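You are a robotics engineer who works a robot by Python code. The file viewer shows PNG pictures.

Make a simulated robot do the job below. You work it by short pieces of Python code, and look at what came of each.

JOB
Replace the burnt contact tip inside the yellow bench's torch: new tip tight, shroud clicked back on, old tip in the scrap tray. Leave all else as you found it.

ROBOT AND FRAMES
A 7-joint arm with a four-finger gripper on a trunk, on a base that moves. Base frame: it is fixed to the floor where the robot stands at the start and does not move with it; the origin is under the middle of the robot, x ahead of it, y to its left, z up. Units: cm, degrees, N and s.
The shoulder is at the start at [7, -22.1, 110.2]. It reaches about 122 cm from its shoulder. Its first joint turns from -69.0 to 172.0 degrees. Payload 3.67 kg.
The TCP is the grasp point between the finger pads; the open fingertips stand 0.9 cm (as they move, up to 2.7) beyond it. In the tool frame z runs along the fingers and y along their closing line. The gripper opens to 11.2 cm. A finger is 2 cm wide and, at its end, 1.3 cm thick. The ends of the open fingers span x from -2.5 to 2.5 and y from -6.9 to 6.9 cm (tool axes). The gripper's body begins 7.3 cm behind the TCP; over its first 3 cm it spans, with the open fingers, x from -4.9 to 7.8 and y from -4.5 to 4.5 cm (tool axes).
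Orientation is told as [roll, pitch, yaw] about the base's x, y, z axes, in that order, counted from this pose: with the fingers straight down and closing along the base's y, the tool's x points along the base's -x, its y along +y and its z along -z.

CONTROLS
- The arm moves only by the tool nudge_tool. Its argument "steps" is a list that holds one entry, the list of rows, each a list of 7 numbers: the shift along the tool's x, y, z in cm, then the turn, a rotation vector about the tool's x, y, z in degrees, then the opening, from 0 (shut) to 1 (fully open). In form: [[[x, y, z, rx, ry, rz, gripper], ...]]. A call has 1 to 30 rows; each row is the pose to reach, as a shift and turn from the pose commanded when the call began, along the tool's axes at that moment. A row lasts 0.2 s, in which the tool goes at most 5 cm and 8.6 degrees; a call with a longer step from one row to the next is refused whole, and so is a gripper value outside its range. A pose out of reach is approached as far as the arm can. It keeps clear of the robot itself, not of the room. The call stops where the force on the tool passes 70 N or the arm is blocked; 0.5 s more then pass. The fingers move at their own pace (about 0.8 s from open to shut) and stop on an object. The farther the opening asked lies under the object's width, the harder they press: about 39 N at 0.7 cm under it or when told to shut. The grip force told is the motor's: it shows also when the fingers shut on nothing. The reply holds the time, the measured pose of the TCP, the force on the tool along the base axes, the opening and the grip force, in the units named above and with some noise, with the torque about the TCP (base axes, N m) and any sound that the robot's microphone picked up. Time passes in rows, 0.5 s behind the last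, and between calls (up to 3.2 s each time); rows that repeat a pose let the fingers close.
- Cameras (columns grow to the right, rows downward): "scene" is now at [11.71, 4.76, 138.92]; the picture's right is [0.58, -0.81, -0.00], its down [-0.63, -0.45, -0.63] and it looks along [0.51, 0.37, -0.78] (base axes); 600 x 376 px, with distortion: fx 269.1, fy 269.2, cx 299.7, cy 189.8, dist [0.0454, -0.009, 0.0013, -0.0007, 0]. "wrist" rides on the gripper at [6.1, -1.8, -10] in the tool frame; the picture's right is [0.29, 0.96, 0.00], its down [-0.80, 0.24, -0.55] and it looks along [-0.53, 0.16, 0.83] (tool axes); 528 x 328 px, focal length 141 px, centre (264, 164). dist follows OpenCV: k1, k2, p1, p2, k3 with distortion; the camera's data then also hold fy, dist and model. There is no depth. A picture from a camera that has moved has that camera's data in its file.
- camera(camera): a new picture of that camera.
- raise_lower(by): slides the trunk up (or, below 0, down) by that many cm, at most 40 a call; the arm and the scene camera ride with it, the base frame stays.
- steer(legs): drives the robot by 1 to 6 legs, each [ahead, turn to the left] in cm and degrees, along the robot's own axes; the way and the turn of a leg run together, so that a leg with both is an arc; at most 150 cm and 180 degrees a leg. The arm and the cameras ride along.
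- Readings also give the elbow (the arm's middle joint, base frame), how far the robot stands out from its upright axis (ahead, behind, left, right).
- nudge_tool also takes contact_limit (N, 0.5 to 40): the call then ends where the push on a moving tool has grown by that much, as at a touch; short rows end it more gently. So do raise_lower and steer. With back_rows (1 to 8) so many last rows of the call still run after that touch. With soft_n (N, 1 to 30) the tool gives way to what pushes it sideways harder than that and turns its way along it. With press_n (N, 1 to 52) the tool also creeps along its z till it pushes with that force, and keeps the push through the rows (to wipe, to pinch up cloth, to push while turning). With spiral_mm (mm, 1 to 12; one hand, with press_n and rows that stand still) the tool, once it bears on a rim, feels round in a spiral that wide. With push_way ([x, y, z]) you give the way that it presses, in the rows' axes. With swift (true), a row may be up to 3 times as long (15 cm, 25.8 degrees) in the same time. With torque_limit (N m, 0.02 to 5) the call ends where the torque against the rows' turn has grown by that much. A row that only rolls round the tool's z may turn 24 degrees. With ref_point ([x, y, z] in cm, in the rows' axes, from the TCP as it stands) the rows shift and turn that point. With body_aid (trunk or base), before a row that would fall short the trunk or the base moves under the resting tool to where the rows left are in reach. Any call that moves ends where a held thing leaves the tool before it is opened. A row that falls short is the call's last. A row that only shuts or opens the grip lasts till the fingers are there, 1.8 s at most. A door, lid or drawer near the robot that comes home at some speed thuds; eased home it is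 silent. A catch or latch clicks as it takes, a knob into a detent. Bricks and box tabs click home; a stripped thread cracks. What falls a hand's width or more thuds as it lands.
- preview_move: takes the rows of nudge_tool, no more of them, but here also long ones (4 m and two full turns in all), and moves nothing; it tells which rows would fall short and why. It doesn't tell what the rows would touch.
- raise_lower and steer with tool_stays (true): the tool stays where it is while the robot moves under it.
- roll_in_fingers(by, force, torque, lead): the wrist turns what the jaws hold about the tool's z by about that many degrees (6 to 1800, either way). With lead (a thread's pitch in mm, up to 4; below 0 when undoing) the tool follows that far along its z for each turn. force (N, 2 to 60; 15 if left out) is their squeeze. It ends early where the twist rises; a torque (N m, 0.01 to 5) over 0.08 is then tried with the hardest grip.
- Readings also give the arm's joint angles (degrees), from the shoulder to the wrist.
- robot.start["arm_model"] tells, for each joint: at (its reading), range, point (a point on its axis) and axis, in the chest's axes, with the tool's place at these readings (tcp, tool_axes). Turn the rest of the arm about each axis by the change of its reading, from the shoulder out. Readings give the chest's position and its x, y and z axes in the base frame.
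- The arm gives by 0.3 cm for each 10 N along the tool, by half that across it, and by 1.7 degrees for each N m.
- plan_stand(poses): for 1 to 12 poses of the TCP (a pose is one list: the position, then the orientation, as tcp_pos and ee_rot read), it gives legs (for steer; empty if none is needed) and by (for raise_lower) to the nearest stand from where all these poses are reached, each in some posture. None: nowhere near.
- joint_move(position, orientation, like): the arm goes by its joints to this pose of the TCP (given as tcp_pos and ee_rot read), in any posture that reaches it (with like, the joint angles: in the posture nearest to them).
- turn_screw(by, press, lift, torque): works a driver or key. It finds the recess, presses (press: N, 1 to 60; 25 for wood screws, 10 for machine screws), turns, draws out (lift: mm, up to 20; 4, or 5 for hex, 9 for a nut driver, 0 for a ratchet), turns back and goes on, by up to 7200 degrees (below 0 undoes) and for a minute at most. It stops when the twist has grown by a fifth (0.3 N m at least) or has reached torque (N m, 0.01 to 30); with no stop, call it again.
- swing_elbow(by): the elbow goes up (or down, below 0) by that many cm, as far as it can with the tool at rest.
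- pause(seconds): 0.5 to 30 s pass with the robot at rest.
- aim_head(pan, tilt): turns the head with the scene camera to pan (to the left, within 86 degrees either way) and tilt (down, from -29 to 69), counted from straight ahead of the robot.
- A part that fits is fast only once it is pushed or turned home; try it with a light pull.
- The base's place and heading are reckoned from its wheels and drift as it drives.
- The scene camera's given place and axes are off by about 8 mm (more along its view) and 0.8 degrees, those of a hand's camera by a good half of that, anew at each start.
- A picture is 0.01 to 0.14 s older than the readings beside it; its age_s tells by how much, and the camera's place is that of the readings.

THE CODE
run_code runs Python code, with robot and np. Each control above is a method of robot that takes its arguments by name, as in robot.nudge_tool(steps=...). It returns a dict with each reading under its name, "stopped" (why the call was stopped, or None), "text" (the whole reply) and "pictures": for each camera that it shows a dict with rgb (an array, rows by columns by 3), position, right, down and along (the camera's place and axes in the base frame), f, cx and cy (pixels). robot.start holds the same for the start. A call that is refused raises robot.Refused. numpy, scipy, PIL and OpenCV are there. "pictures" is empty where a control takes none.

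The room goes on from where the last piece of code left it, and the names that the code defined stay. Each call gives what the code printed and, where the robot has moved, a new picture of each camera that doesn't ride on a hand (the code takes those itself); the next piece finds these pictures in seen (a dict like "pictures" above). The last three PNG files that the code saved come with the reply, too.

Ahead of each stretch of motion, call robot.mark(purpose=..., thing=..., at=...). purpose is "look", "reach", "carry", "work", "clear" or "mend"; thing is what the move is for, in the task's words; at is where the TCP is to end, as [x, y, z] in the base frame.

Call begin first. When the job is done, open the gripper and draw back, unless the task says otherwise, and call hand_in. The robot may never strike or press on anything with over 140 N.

Request:
begin()

```text
The code runs in /workdir/runs/start0.
time_s: 0.0
tcp_pos: [57.7, -30.54, 101.95]
ee_rot: [0.1, 0.0, 0.0]
contact_force: [0.5, -0.9, 0.3]
moment: [-0.02, -0.01, 0.0]
grip_width: 11.21
gripper_force: 0.1
joint angles: [161.8, -6.4, -14.8, 124.5, 16.4, -40.5, -24.9]
elbow: [26.25, -17.32, 158.43]
trunk travel left (down, up): [-55.0, 29.0]
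robot x, y, heading: [-0.08, -0.04, -0.2]
stands out: [64.5, 28.0, 30.0, 38.4]
chest position: [-0.01, -0.13, 110.13]
chest axes: [[1.0, 0.0, -0.0001], [0.0, 1.0, 0.0003], [0.0001, -0.0003, 1.0]]
head pan, tilt: [35.7, 51.3]
at 0 s; pictures: scene
```

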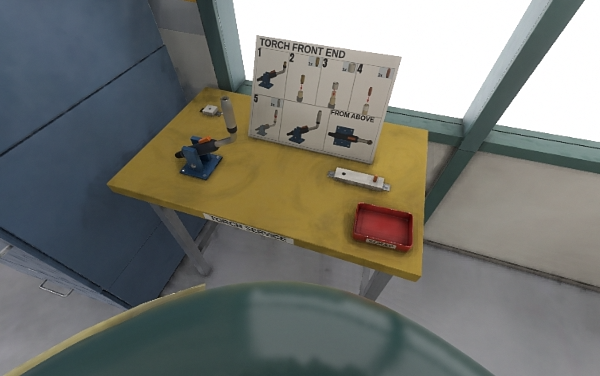

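```python
import numpy as np, cv2
from PIL import Image
s=robot.start
print(s.keys())
print(s['arm_model'])
p=s['pictures']['scene']
print({k:v for k,v in p.items() if k!='rgb'})
im=Image.fromarray(p['rgb'])
im.crop((150,20,450,270)).resize((1500,1250),Image.LANCZOS).save('a.png')
w=robot.camera(camera='wrist')
print(w['text'])
Image.fromarray(w['pictures']['wrist']['rgb']).resize((1056,656),Image.LANCZOS).save('b.png')
```

```text
dict_keys(['stopped', 'text', 'time_s', 'tcp_pos', 'ee_rot', 'contact_force', 'moment', 'grip_width', 'gripper_force', 'joint angles', 'elbow', 'trunk travel left (down, up)', 'robot x, y, heading', 'stands out', 'chest position', 'chest axes', 'head pan, tilt', 'pictures', 'arm_model'])
{'at': [161.81, -6.43, -14.85, 124.47, 16.38, -40.46, -24.89], 'range': [[-66.0, 170.0], [-23.0, 147.0], [-147.0, 147.0], [2.0, 144.0], [-164.0, 164.0], [-115.0, 115.0], [-172.0, 172.0]], 'point': [[6.99, -13.59, 0.01], [6.99, -22.12, 0.02], [11.82, -20.37, 14.74], [26.5, -17.21, 48.1], [38.4, -21.6, 38.7], [57.62, -30.53, 13.88], [57.63, -30.53, 8.38]], 'axis': [[0.0, -1.0, 0.0003], [0.9501, -0.0001, -0.312], [0.31, 0.1122, 0.9441], [0.2097, 0.9605, -0.183], [0.589, -0.2735, -0.7604], [-0.4213, -0.9069, -0.0001], [0.0006, -0.0002, -1.0]], 'slides': [False, False, False, False, False, False, False], 'tcp': [57.64, -30.53, -8.27], 'tool_axes': [[-1.0, 0.0004, -0.0006], [0.0004, 1.0, -0.0002], [0.0006, -0.0002, -1.0]]}
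{'position': array([ 11.71,   4.76, 138.92]), 'right': array([ 5.834e-01, -8.122e-01, -3.000e-04]), 'down': array([-0.6336, -0.4549, -0.6258]), 'along': array([ 0.5081,  0.3653, -0.78  ]), 'f': 269.1, 'cx': 299.7, 'cy': 189.8, 'fy': 269.2, 'dist': array([ 0.0454, -0.009 ,  0.0013, -0.0007,  0.    ]), 'model': 'radial', 'age_s': 0.031}
taken
at 0 s; pictures: a.png, b.png
```

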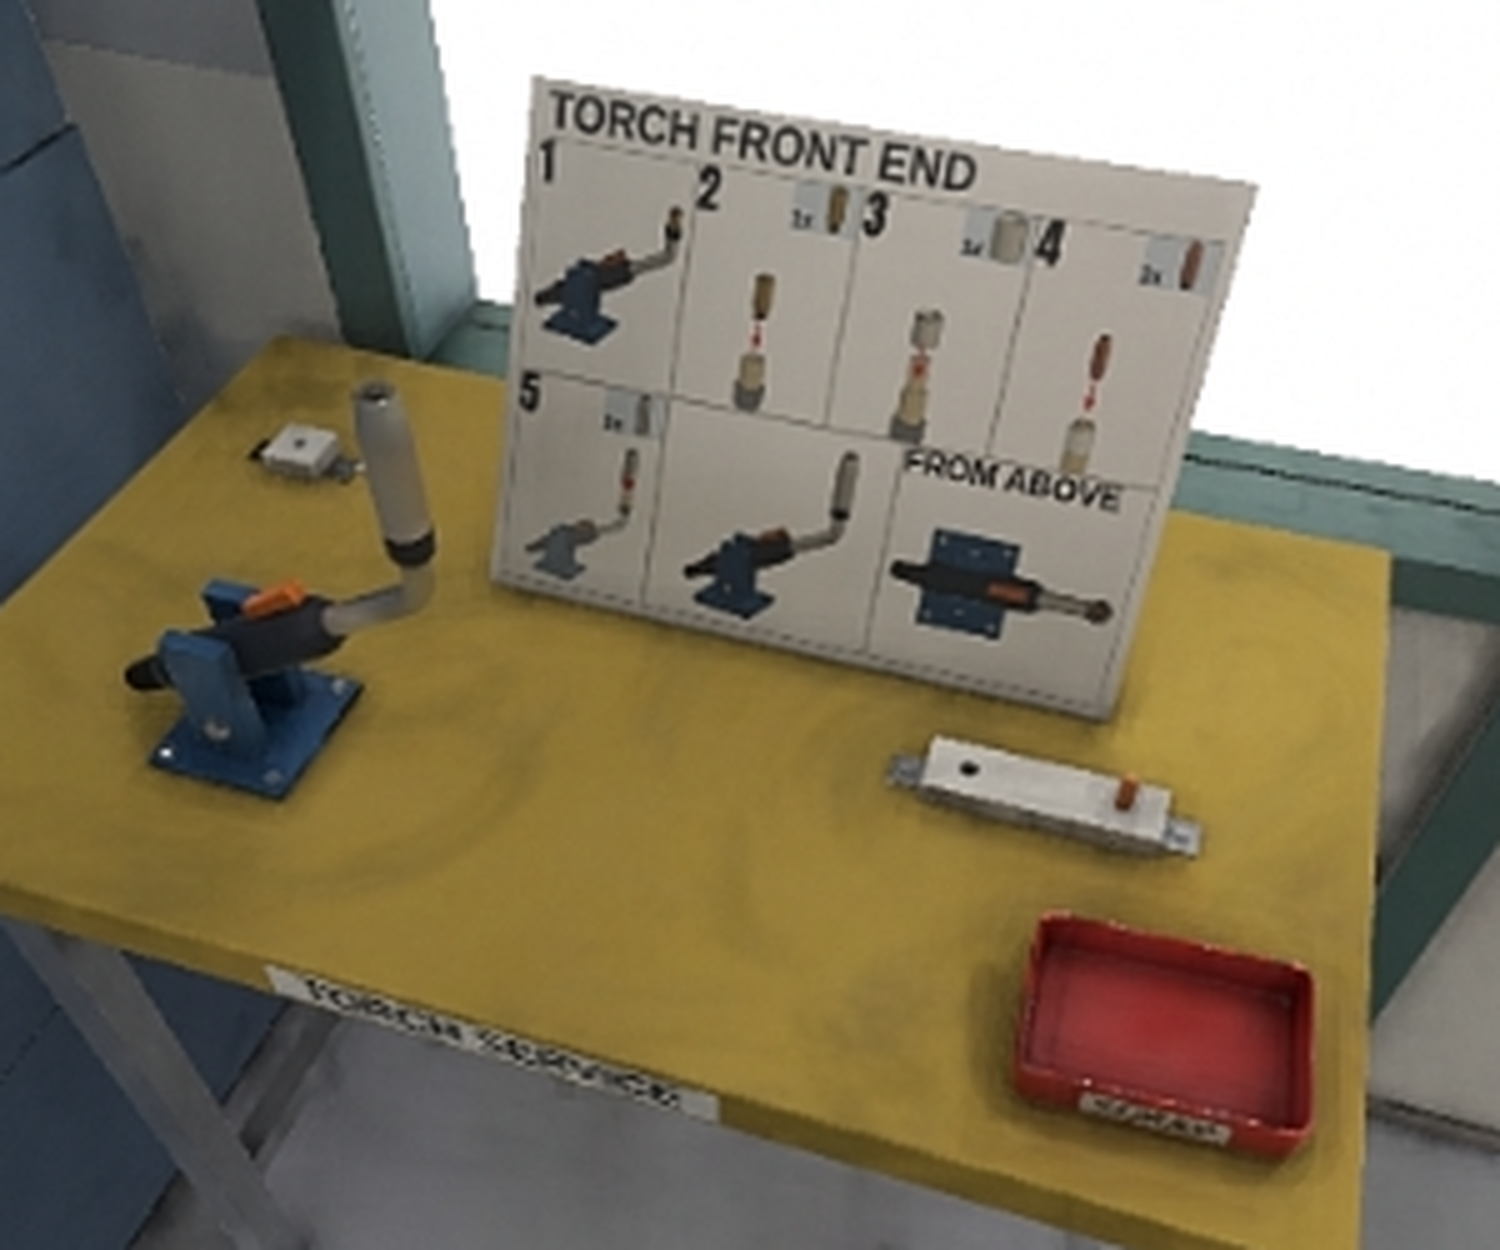

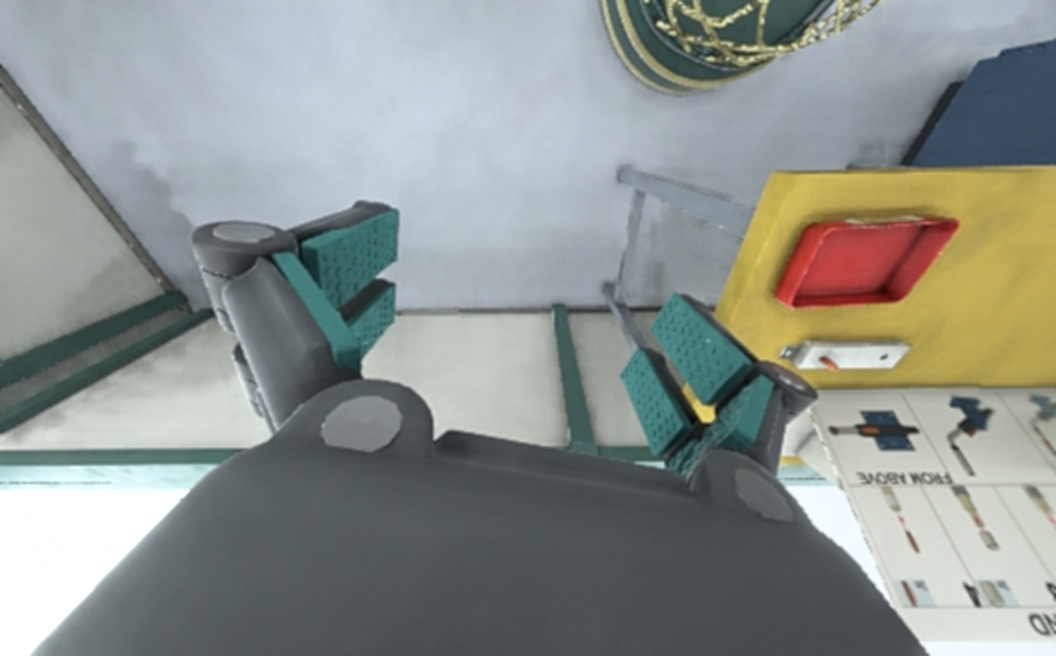

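```python
def grab(cam,n=8):
    ps=[robot.camera(camera=cam)['pictures'][cam] for _ in range(n)]
    p=dict(ps[-1]); p['rgb']=np.mean([q['rgb'].astype(float) for q in ps],0).round().astype(np.uint8)
    return p
def ray(p,u,v):
    if 'dist' in p and p.get('dist') is not None:
        K=np.array([[p['f'],0,p['cx']],[0,p.get('fy',p['f']),p['cy']],[0,0,1]])
        x,y=cv2.undistortPoints(np.array([[[u,v]]],float),K,np.array(p['dist'],float))[0,0]
    else:
        x,y=(u-p['cx'])/p['f'],(v-p['cy'])/p['f']
    d=np.array(p['right'])*x+np.array(p['down'])*y+np.array(p['along'])
    return np.array(p['position'],float),d/np.linalg.norm(d)
def onz(p,u,v,z):
    o,d=ray(p,u,v); return o+d*(z-o[2])/d[2]
def proj(p,X):
    X=np.array(X,float)-np.array(p['position'])
    c=np.array([X@p['right'],X@p['down'],X@p['along']])
    K=np.array([[p['f'],0,p['cx']],[0,p.get('fy',p['f']),p['cy']],[0,0,1]])
    d=np.array(p['dist'],float) if p.get('dist') is not None else np.zeros(5)
    return cv2.projectPoints(c.reshape(1,3),np.zeros(3),np.zeros(3),K,d)[0].ravel()
def tri(obs):
    A=np.zeros((3,3));b=np.zeros(3)
    rs=[ray(*o) for o in obs]
    for o,d in rs:
        M=np.eye(3)-np.outer(d,d);A+=M;b+=M@o
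    X=np.linalg.solve(A,b)
    return X,[round(float(np.linalg.norm(np.cross(X-o,d))),2) for o,d in rs]
def crop(p,box,sc,name,grid=10):
    from PIL import ImageDraw
    x0,y0,x1,y1=box
    im=Image.fromarray(p['rgb']).crop(box).resize(((x1-x0)*sc,(y1-y0)*sc),Image.BICUBIC)
    d=ImageDraw.Draw(im)
    if grid:
        for x in range((x0//grid+1)*grid,x1,grid):
            X=(x-x0+0.5)*sc; d.line([(X,0),(X,8)],fill=(255,0,255)); d.text((X+2,8),str(x),fill=(255,0,255))
        for y in range((y0//grid+1)*grid,y1,grid):
            Y=(y-y0+0.5)*sc; d.line([(0,Y),(8,Y)],fill=(255,0,255)); d.text((10,Y-5),str(y),fill=(255,0,255))
    if name: im.save(name)
    return im
S0=grab('scene');W0=grab('wrist')
print({k:v for k,v in W0.items() if k!='rgb'})
crop(S0,(165,85,265,190),12,'a.png')
crop(S0,(315,155,430,290),10,'b.png')
crop(W0,(350,70,500,210),9,'c.png')
```

```text
{'position': array([ 51.48, -32.49, 111.73]), 'right': array([-2.879e-01,  9.576e-01, -2.000e-04]), 'down': array([0.7961, 0.2395, 0.5557]), 'along': array([ 0.5323,  0.1598, -0.8313]), 'f': 140.7, 'cx': 264.0, 'cy': 164.0, 'age_s': 0.033}
at 0 s; pictures: a.png, b.png, c.png
```

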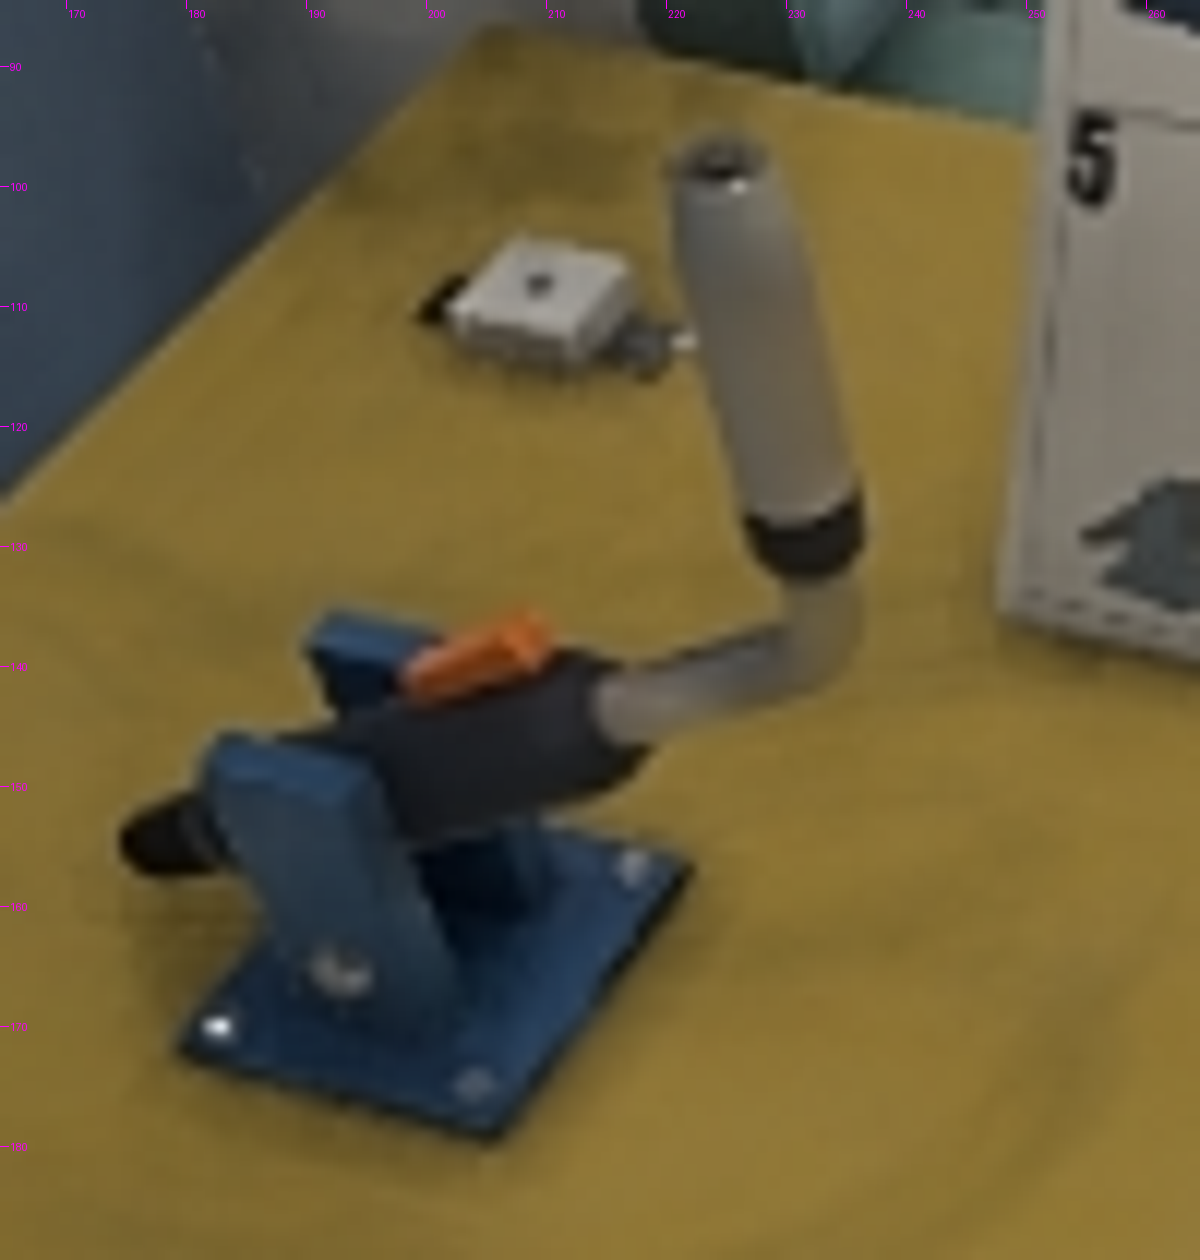

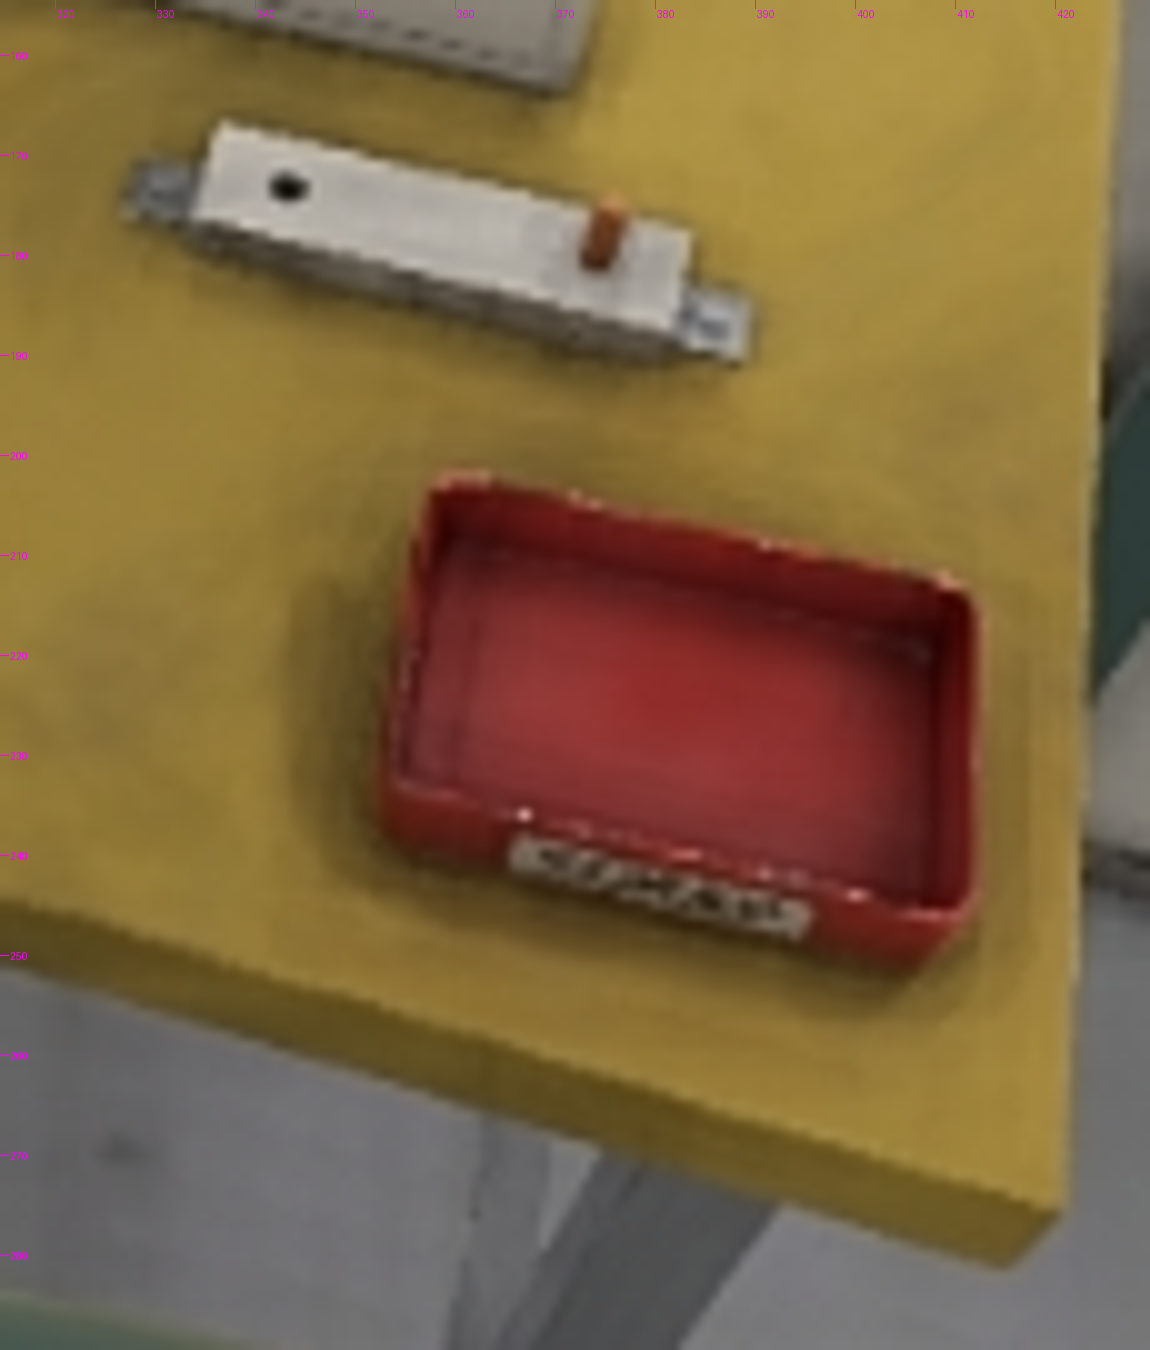

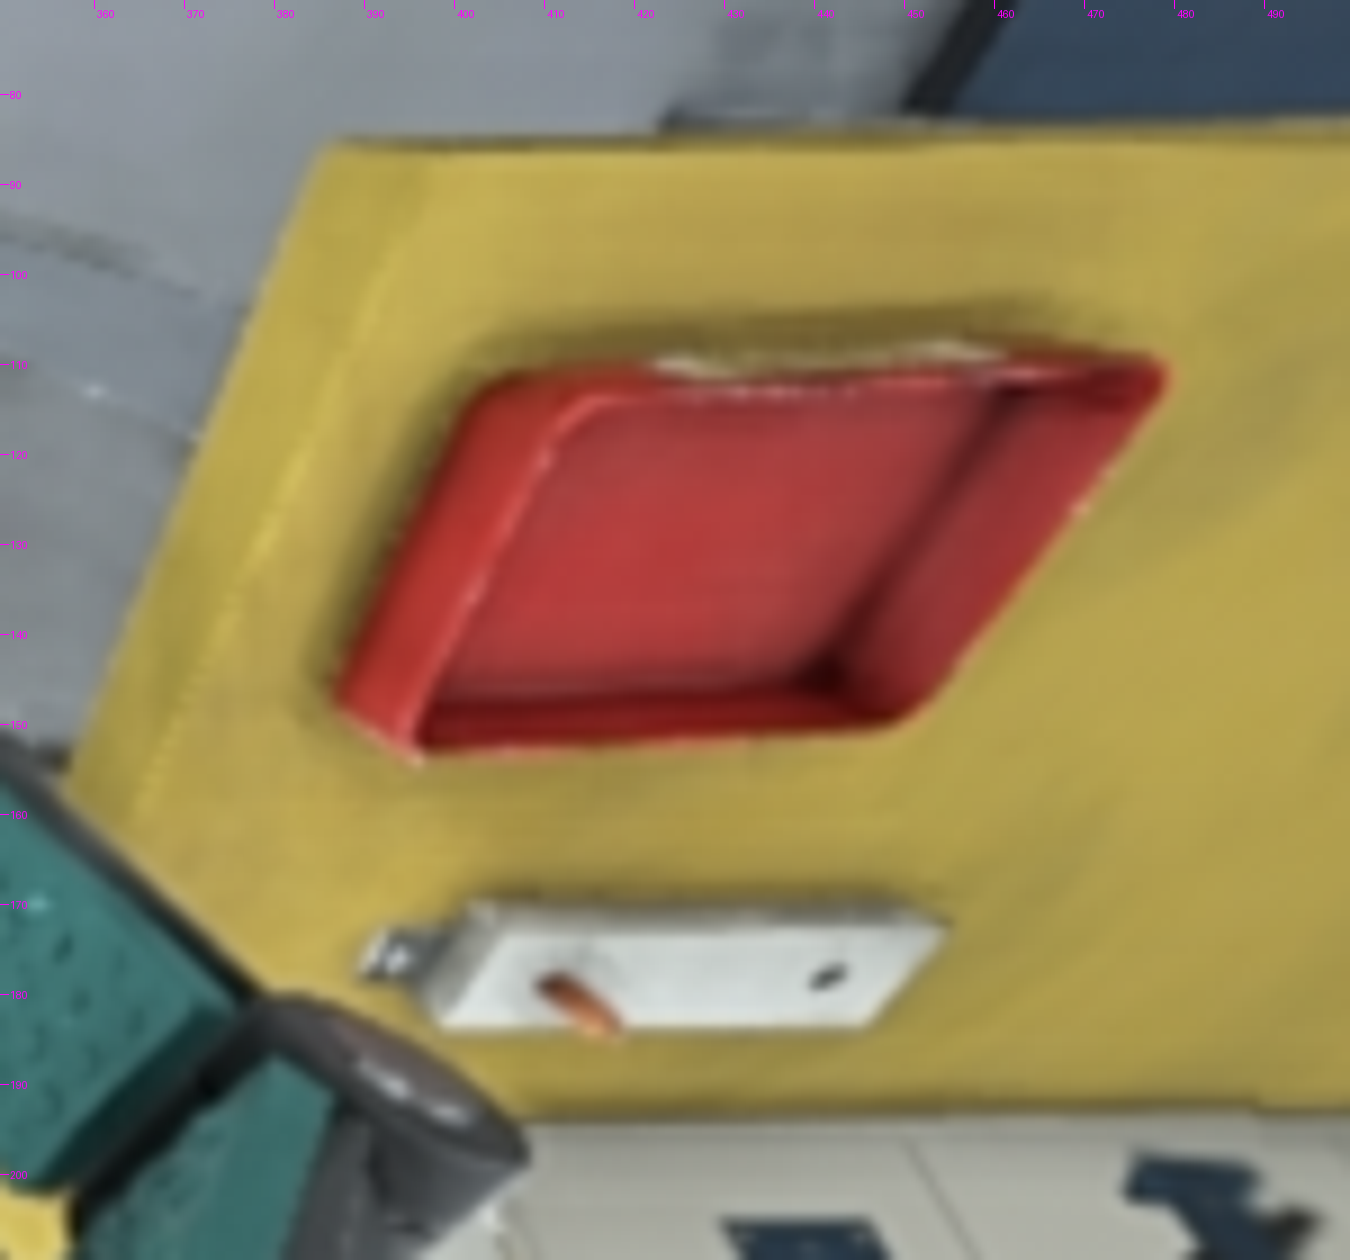

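```python
np.set_printoptions(precision=2,suppress=True)
for n,a,b in [('hole',(343.3,173.2),(441.4,178.1)),('tipbase',(374.2,180.3),(411,179)),('tiptop',(375.8,175),(417.5,183.3)),('corner',(420.5,276),(395,86.5)),('blk1',(336.5,166.5),(446,183.5)),('blk2',(383.8,177.7),(398,183.5)),('blk3',(333.5,176),(455,172.5)),('screwR',(385.3,187),(393.5,176)),('tray1',(411.5,213),(395.5,154)),('tray2',(410.5,246),(414,114))]:
    print(n,*tri([(S0,*a),(W0,*b)]))
```

```text
hole [62.16 25.36 79.88] [0.5, 0.5]
tipbase [64.9 16.8 80. ] [0.43, 0.43]
tiptop [64.87 16.83 82.1 ] [0.56, 0.56]
corner [46.69 -4.28 77.51] [0.65, 0.65]
blk1 [63.25 28.34 80.04] [0.45, 0.45]
blk2 [67.62 15.04 79.7 ] [0.49, 0.49]
blk3 [59.49 27.1  79.91] [0.53, 0.53]
screwR [66.22 13.48 78.11] [0.38, 0.38]
tray1 [59.04  4.01 81.49] [0.44, 0.44]
tray2 [50.19  0.67 81.13] [0.59, 0.59]
at 0 s; pictures: none, as the robot has not moved
```

```python
zb=77.5
for n,a in [('FR',(420.5,276)),('FL',(107,184)),('BL',(205,87)),('BR',(428,130)),('plate1',(179.5,172)),('plate2',(206,179.5)),('plate3',(222.3,157)),('boardL',(248,136)),('boardR',(372,163.5))]:
    print(n,onz(S0,*a,zb))
print('small',onz(S0,209.4,108.2,80), [onz(S0,*a,80) for a in [(202,110),(212.5,112.3),(217,106.5),(207,104.3)]])
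for z in range(86,108,2):
    print(z,onz(S0,224.3,98,z),onz(S0,231.3,127,z))
crop(S0,(245,25,410,170),9,'a.png',grid=0)
crop(W0,(400,185,528,328),9,'b.png',grid=0)
```

```text
FR [47.31 -3.94 77.5 ]
FL [20.76 80.47 77.5 ]
BL [73.29 97.45 77.5 ]
BR [99.97 12.61 77.5 ]
plate1 [35.96 67.5  77.5 ]
plate2 [38.55 58.69 77.5 ]
plate3 [48.18 61.74 77.5 ]
boardL [60.71 62.08 77.5 ]
boardR [73.74 21.16 77.5 ]
small [61.97 81.67 80.  ] [array([59.63, 82.99, 80.  ]), array([60.9 , 78.92, 80.  ]), array([64.35, 80.23, 80.  ]), array([63.14, 84.21, 80.  ])]
86 [63.93 74.17 86.  ] [54.06 61.16 86.  ]
88 [61.96 71.55 88.  ] [52.46 59.03 88.  ]
90 [59.98 68.92 90.  ] [50.85 56.9  90.  ]
92 [58.01 66.3  92.  ] [49.25 54.77 92.  ]
94 [56.04 63.68 94.  ] [47.65 52.64 94.  ]
96 [54.06 61.05 96.  ] [46.05 50.5  96.  ]
98 [52.09 58.43 98.  ] [44.45 48.37 98.  ]
100 [ 50.12  55.81 100.  ] [ 42.85  46.24 100.  ]
102 [ 48.14  53.18 102.  ] [ 41.25  44.11 102.  ]
104 [ 46.17  50.56 104.  ] [ 39.65  41.98 104.  ]
106 [ 44.2   47.94 106.  ] [ 38.05  39.85 106.  ]
at 0 s; pictures: a.png, b.png
```

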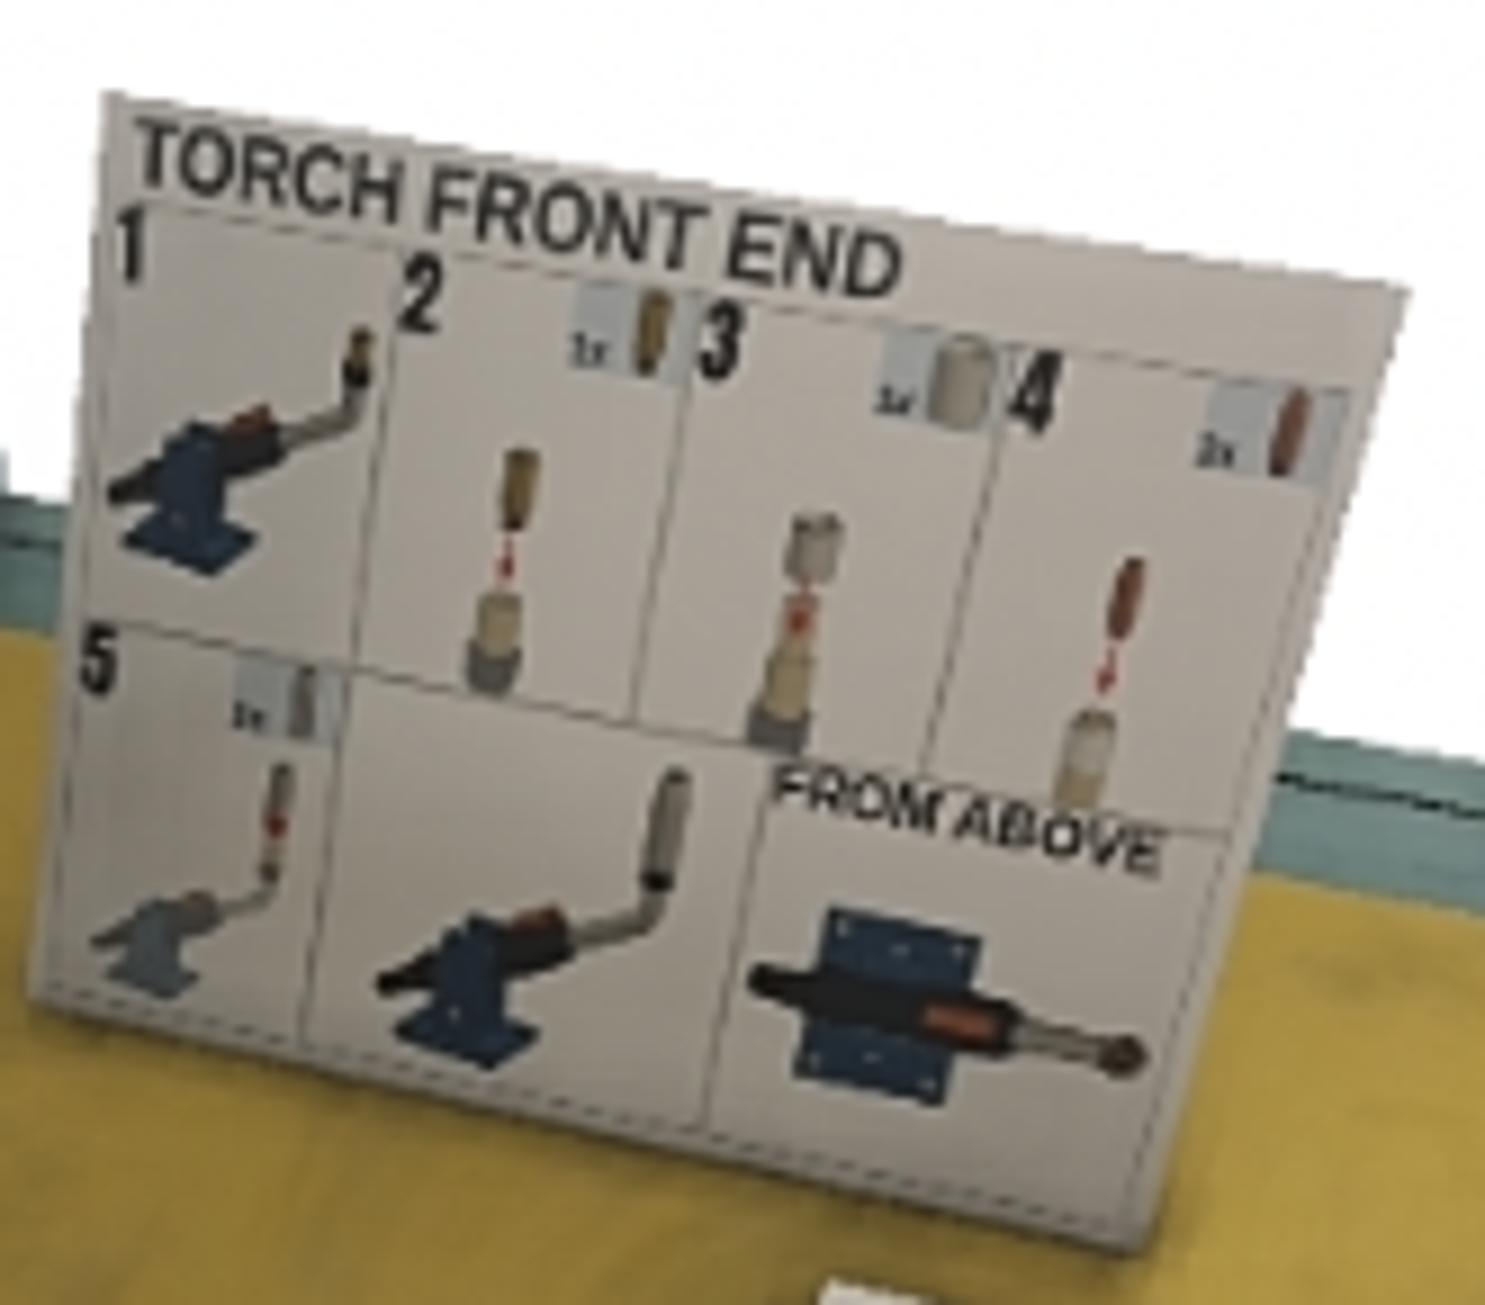

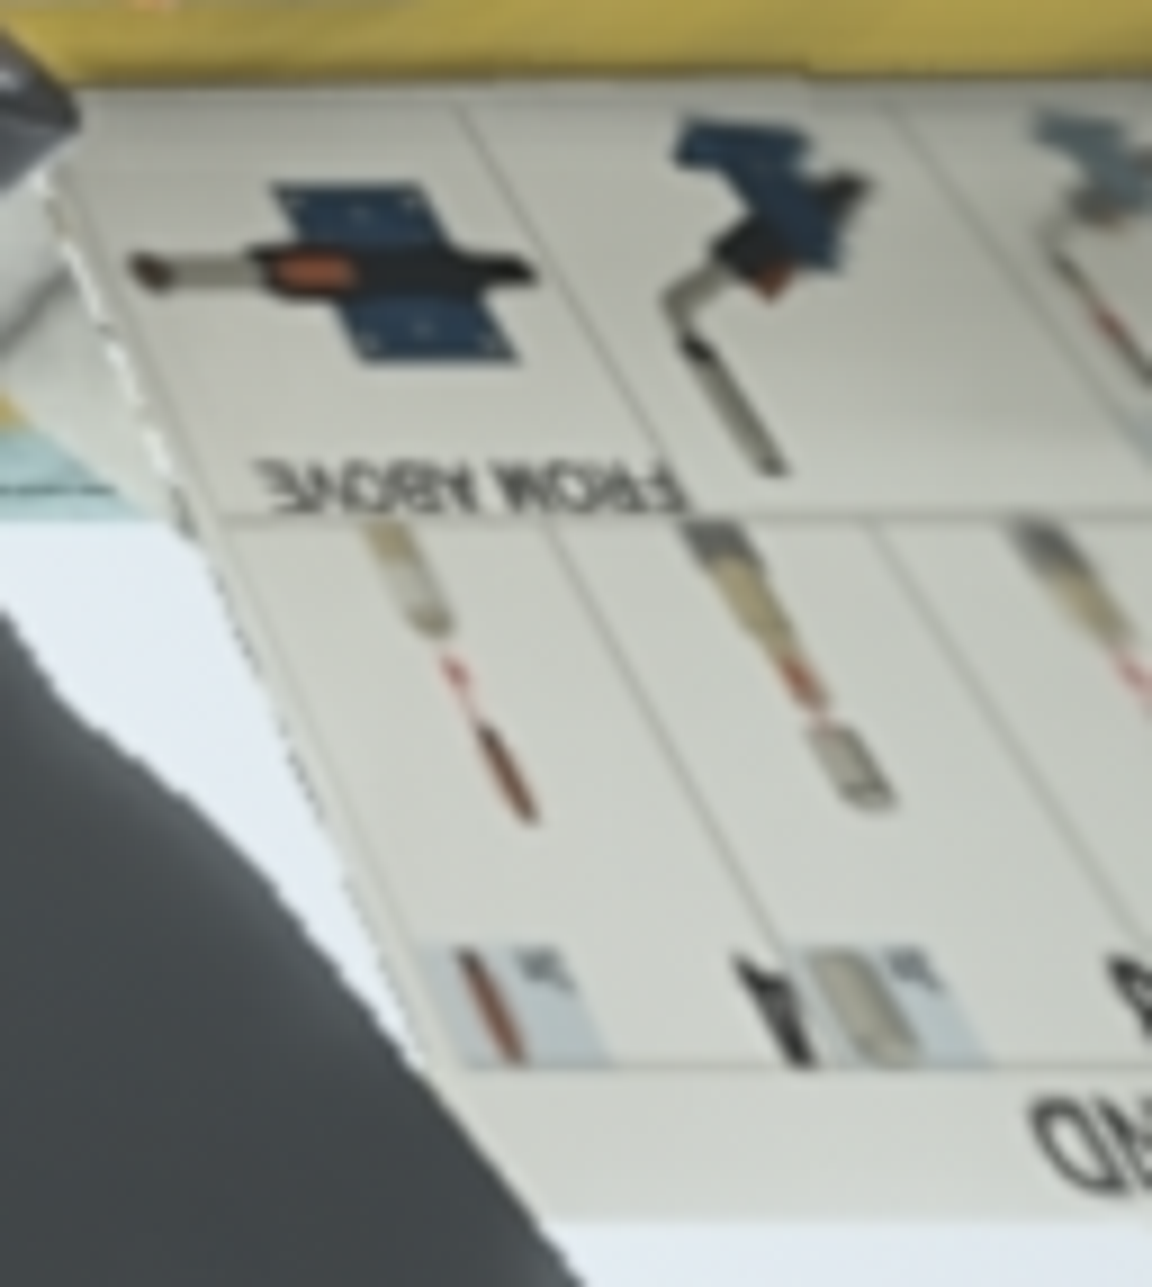

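```python
from scipy.spatial.transform import Rotation as Rot
R0=np.diag([-1.,1,-1])
def Rof(e): return Rot.from_euler('xyz',e,degrees=True).as_matrix()@R0
def eof(R): return Rot.from_matrix(R@R0.T).as_euler('xyz',degrees=True)
crop(W0,(85,90,225,230),9,'a.png')
crop(W0,(295,135,420,260),10,'b.png')
Rt=Rof(s['ee_rot']);Pt=np.array(s['tcp_pos'])
def totool(p,P,R):
    q=dict(p)
    q['position']=R.T@(np.array(p['position'])-P)
    for k in ['right','down','along']: q[k]=R.T@np.array(p[k])
    return q
WT=totool(W0,Pt,Rt);print({k:v for k,v in WT.items() if k!='rgb'})
```

```text
{'position': array([ 6.22, -1.93, -9.78]), 'right': array([0.29, 0.96, 0.  ]), 'down': array([-0.8 ,  0.24, -0.56]), 'along': array([-0.53,  0.16,  0.83]), 'f': 140.7, 'cx': 264.0, 'cy': 164.0, 'age_s': 0.033}
at 0 s; pictures: a.png, b.png
```

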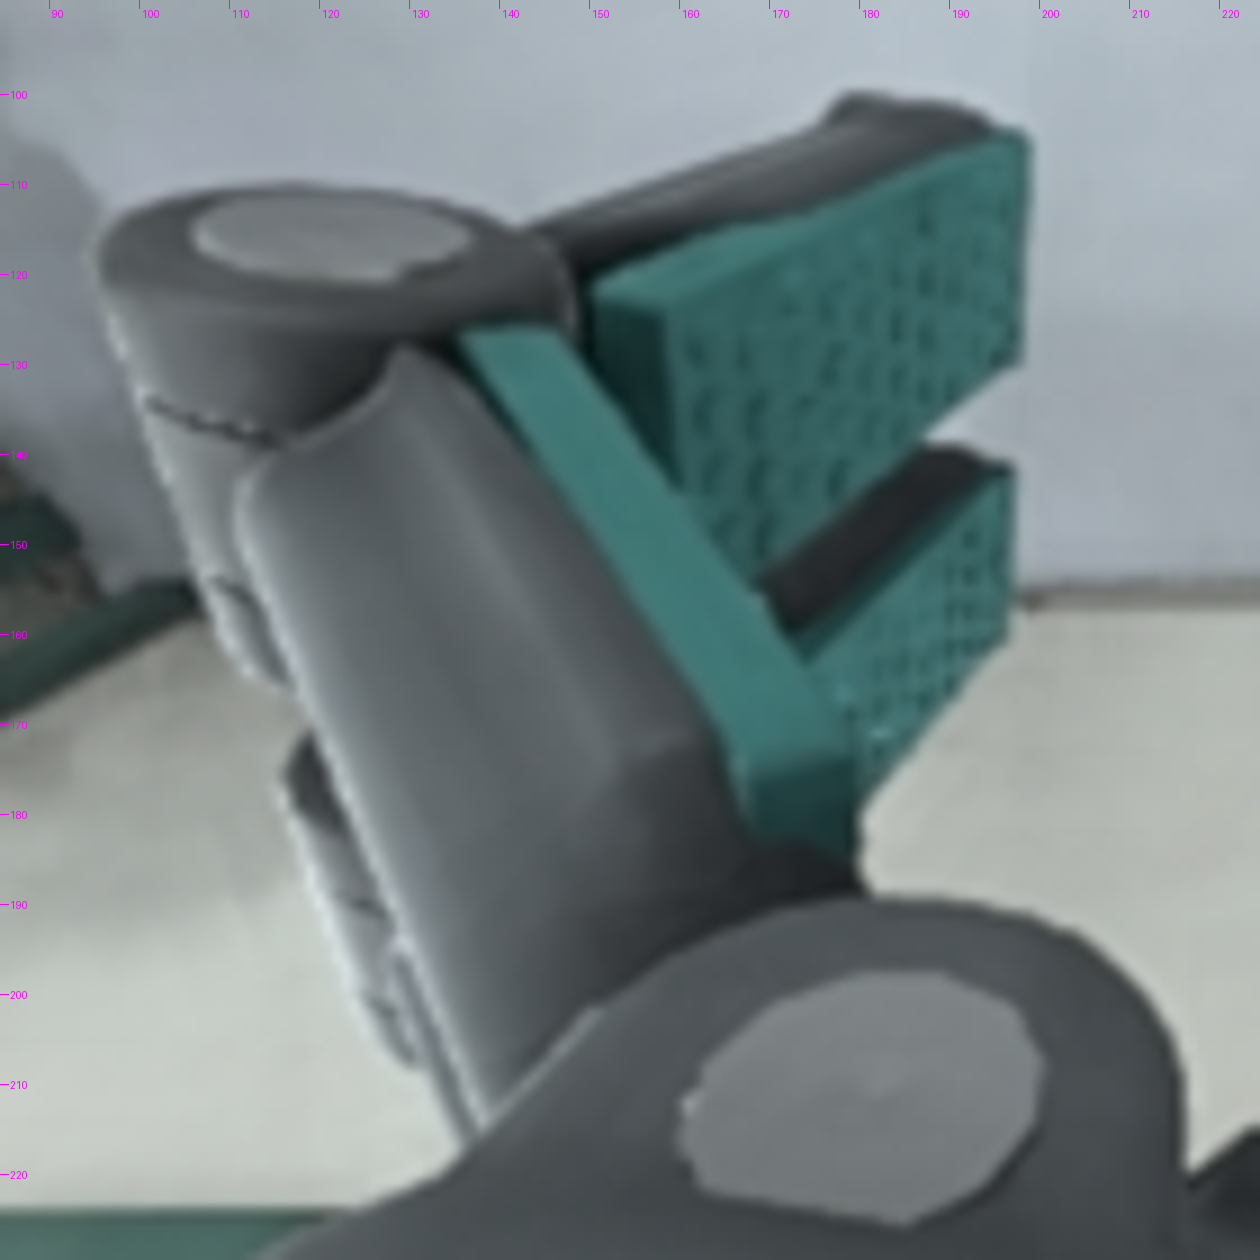

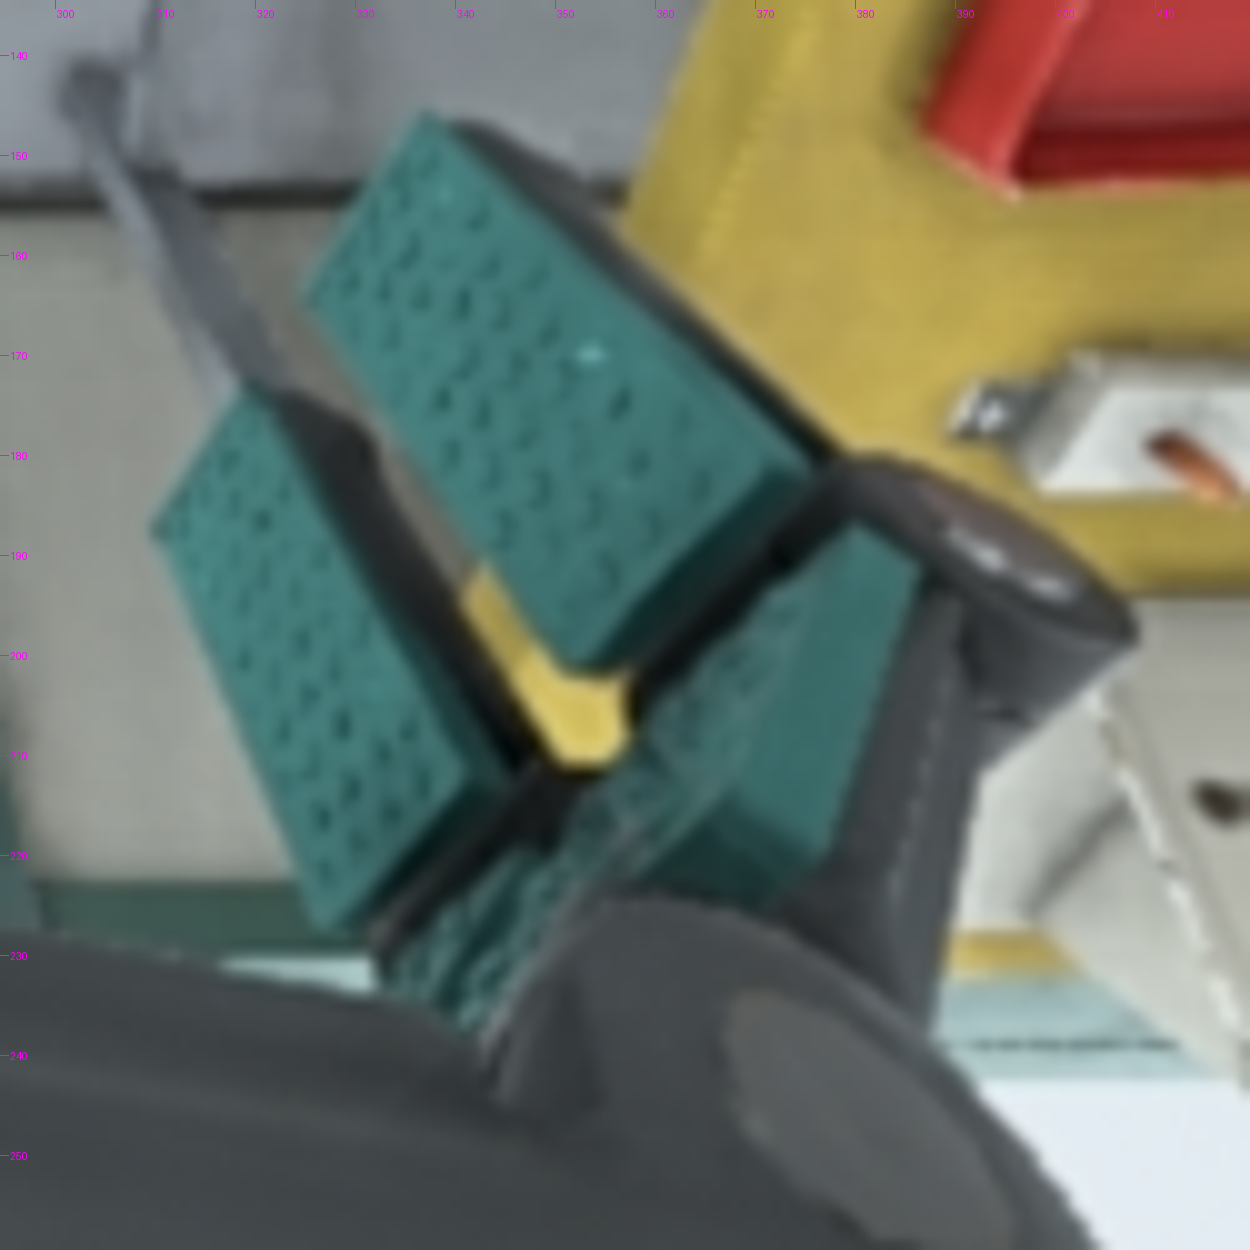

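```python
def ony(p,u,v,y):
    o,d=ray(p,u,v); return o+d*(y-o[1])/d[1]
for a in [(337,145.5),(324.5,164),(371,181),(351.5,201.5),(319,173),(309.5,187.5),(341.5,211.5),(326.5,228)]:
    print('R',a,ony(WT,*a,5.6))
for a in [(199,105),(198,129.5),(158.5,124),(197,142),(196.5,159.5)]:
    print('L',a,ony(WT,*a,-5.6))
poses=[[46.4,50.8,103,0,0,17.5],[46.4,50.8,115,0,0,17.5],[64.9,16.8,83,0,0,17.5],[53,9,84,0,0,17.5]]
print(robot.plan_stand(poses=poses))
```

```text
R (337, 145.5) [2.86 5.6  1.16]
R (324.5, 164) [0.82 5.6  1.21]
R (371, 181) [ 2.85  5.6  -3.48]
R (351.5, 201.5) [ 1.01  5.6  -3.48]
R (319, 173) [-0.25  5.6   1.17]
R (309.5, 187.5) [-2.26  5.6   1.18]
R (341.5, 211.5) [-0.09  5.6  -3.45]
R (326.5, 228) [-2.11  5.6  -3.48]
L (199, 105) [ 3.06 -5.6   0.35]
L (198, 129.5) [ 1.27 -5.6   0.35]
L (158.5, 124) [ 3.17 -5.6  -4.01]
L (197, 142) [ 0.26 -5.6   0.25]
L (196.5, 159.5) [-1.44 -5.6   0.29]
{'stopped': None, 'text': 'legs: [[0.0, 30.0]]\nby: 0.0', 'legs': [[0.0, 30.0]], 'by': 0.0, 'pictures': {}}
at 0 s; pictures: scene
```

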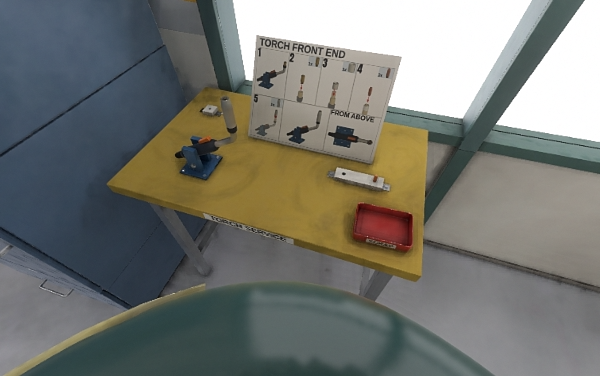

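```python
am=s['arm_model']
def fk(q):
    R=np.eye(3);t=np.zeros(3);pts=[]
    for i in range(7):
        a=np.array(am['axis'][i]);a=a/np.linalg.norm(a);p_=np.array(am['point'][i])
        pts.append(R@p_+t)
        Ri=Rot.from_rotvec(a*np.radians(q[i]-am['at'][i])).as_matrix()
        t=t+R@(p_-Ri@p_);R=R@Ri
    return R@np.array(am['tcp'])+t,R@np.array(am['tool_axes']).T,pts
from scipy.optimize import least_squares
lo,hi=np.array(am['range']).T
def ik(P,R,q0):
    def f(q):
        p_,r_,_=fk(q)
        return np.r_[p_-P,30*Rot.from_matrix(r_@R.T).as_rotvec(),0.002*(q-q0)]
    r=least_squares(f,np.clip(q0,lo+1,hi-1),bounds=(lo,hi))
    return r.x,np.linalg.norm(r.fun[:6])
q0=np.array(am['at'])
for h in [30,40,50]:
    Rh=Rot.from_euler('z',h,degrees=True).as_matrix()
    for P in [[46.4,50.8,100],[46.4,50.8,113],[50,35,82],[64.9,16.8,83],[53,9,84]]:
        q,e=ik(Rh.T@(np.array(P)-[0,0,110.13]),Rh.T@Rof([0,0,35]),q0)
        print(h,P,q.round(0),round(e,2),Rh@fk(q)[2][3]+[0,0,110])
```

```text
30 [46.4, 50.8, 100] [151. -23.  28.  94.   6. -50.  27.] 0.0 [ 28.18  16.03 149.89]
30 [46.4, 50.8, 113] [160. -23.  26.  88.  12. -64.  22.] 0.0 [ 22.97  12.89 153.23]
30 [50, 35, 82] [143. -23.  17. 114.  17. -25.   7.] 0.0 [ 33.36  18.35 146.01]
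30 [64.9, 16.8, 83] [141. -10.  -2. 118.  23. -24. -21.] 0.0 [ 42.94  10.01 147.31]
30 [53, 9, 84] [149.  -7.   2. 137.  23. -12. -22.] 0.0 [ 40.05   4.66 152.18]
40 [46.4, 50.8, 100] [154. -23.  16. 100.  17. -49.  18.] 0.0 [ 24.4   19.33 151.05]
40 [46.4, 50.8, 113] [162. -23.  13.  95.  19. -63.  17.] 0.0 [ 19.92  15.4  154.07]
40 [50, 35, 82] [144. -22.   7. 120.  35. -24.  -8.] 0.0 [ 30.81  23.03 146.51]
40 [64.9, 16.8, 83] [142.  -2. -10. 123.  22. -21. -23.] 0.0 [ 45.45  11.06 148.68]
40 [53, 9, 84] [150.   1.  -8. 142.  21.  -9. -23.] 0.0 [ 42.99   5.52 152.97]
50 [46.4, 50.8, 100] [155. -23.   4. 106.  26. -48.  11.] 0.0 [ 21.    22.56 151.6 ]
50 [46.4, 50.8, 113] [163. -23.   1. 101.  24. -62.  11.] 0.0 [ 17.23  17.87 154.56]
50 [50, 35, 82] [143. -14.  -0. 125.  35. -20. -10.] 0.0 [ 33.3  24.8 148. ]
50 [64.9, 16.8, 83] [144.   6. -19. 128.  21. -17. -24.] 0.0 [ 47.83  12.1  149.78]
50 [53, 9, 84] [151.   7. -19. 144.  23.  -8. -28.] 1.26 [ 45.52   7.7  153.18]
at 0 s; pictures: none, as the robot has not moved
```

```python
robot.mark(purpose='reach',thing='shroud',at=[64.8,8.1,102])
r=robot.steer(legs=[[0,35]]);print(r['text'])
r=robot.aim_head(pan=3,tilt=42);print(r['text'])
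S1=grab('scene');W1=grab('wrist')
Image.fromarray(S1['rgb']).resize((1500,940),Image.BICUBIC).save('a.png')
Image.fromarray(W1['rgb']).resize((1584,984),Image.BICUBIC).save('b.png')
```

```text
time_s: 2.2
tcp_pos: [64.86, 7.62, 101.89]
ee_rot: [0.0, 0.0, 34.7]
contact_force: [0.3, -0.3, -0.3]
moment: [0.0, 0.05, 0.0]
grip_width: 11.21
gripper_force: 0.0
joint angles: [161.8, -6.4, -14.9, 124.4, 16.3, -40.5, -24.8]
elbow: [31.58, 1.11, 158.47]
trunk travel left (down, up): [-55.0, 29.0]
robot x, y, heading: [-0.03, 0.14, 34.8]
stands out: [64.5, 28.0, 30.0, 38.5]
chest position: [0.02, -0.14, 110.13]
chest axes: [[0.8222, 0.5692, -0.0001], [-0.5692, 0.8222, 0.0005], [0.0004, -0.0003, 1.0]]
head pan, tilt: [35.7, 51.3]
time_s: 3.6
tcp_pos: [64.82, 7.64, 101.87]
ee_rot: [0.0, -0.1, 34.6]
contact_force: [0.4, 0.4, -0.3]
moment: [0.01, 0.02, 0.0]
grip_width: 11.21
gripper_force: 0.0
joint angles: [161.8, -6.4, -14.8, 124.4, 16.4, -40.5, -24.8]
elbow: [31.58, 1.11, 158.47]
trunk travel left (down, up): [-55.0, 29.0]
robot x, y, heading: [-0.03, 0.14, 34.7]
stands out: [64.6, 28.0, 30.0, 38.4]
chest position: [0.01, -0.12, 110.13]
chest axes: [[0.8229, 0.5682, -0.0001], [-0.5682, 0.8229, 0.0002], [0.0003, -0.0001, 1.0]]
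head pan, tilt: [3.1, 42.0]
at 4 s; pictures: scene, a.png, b.png
```

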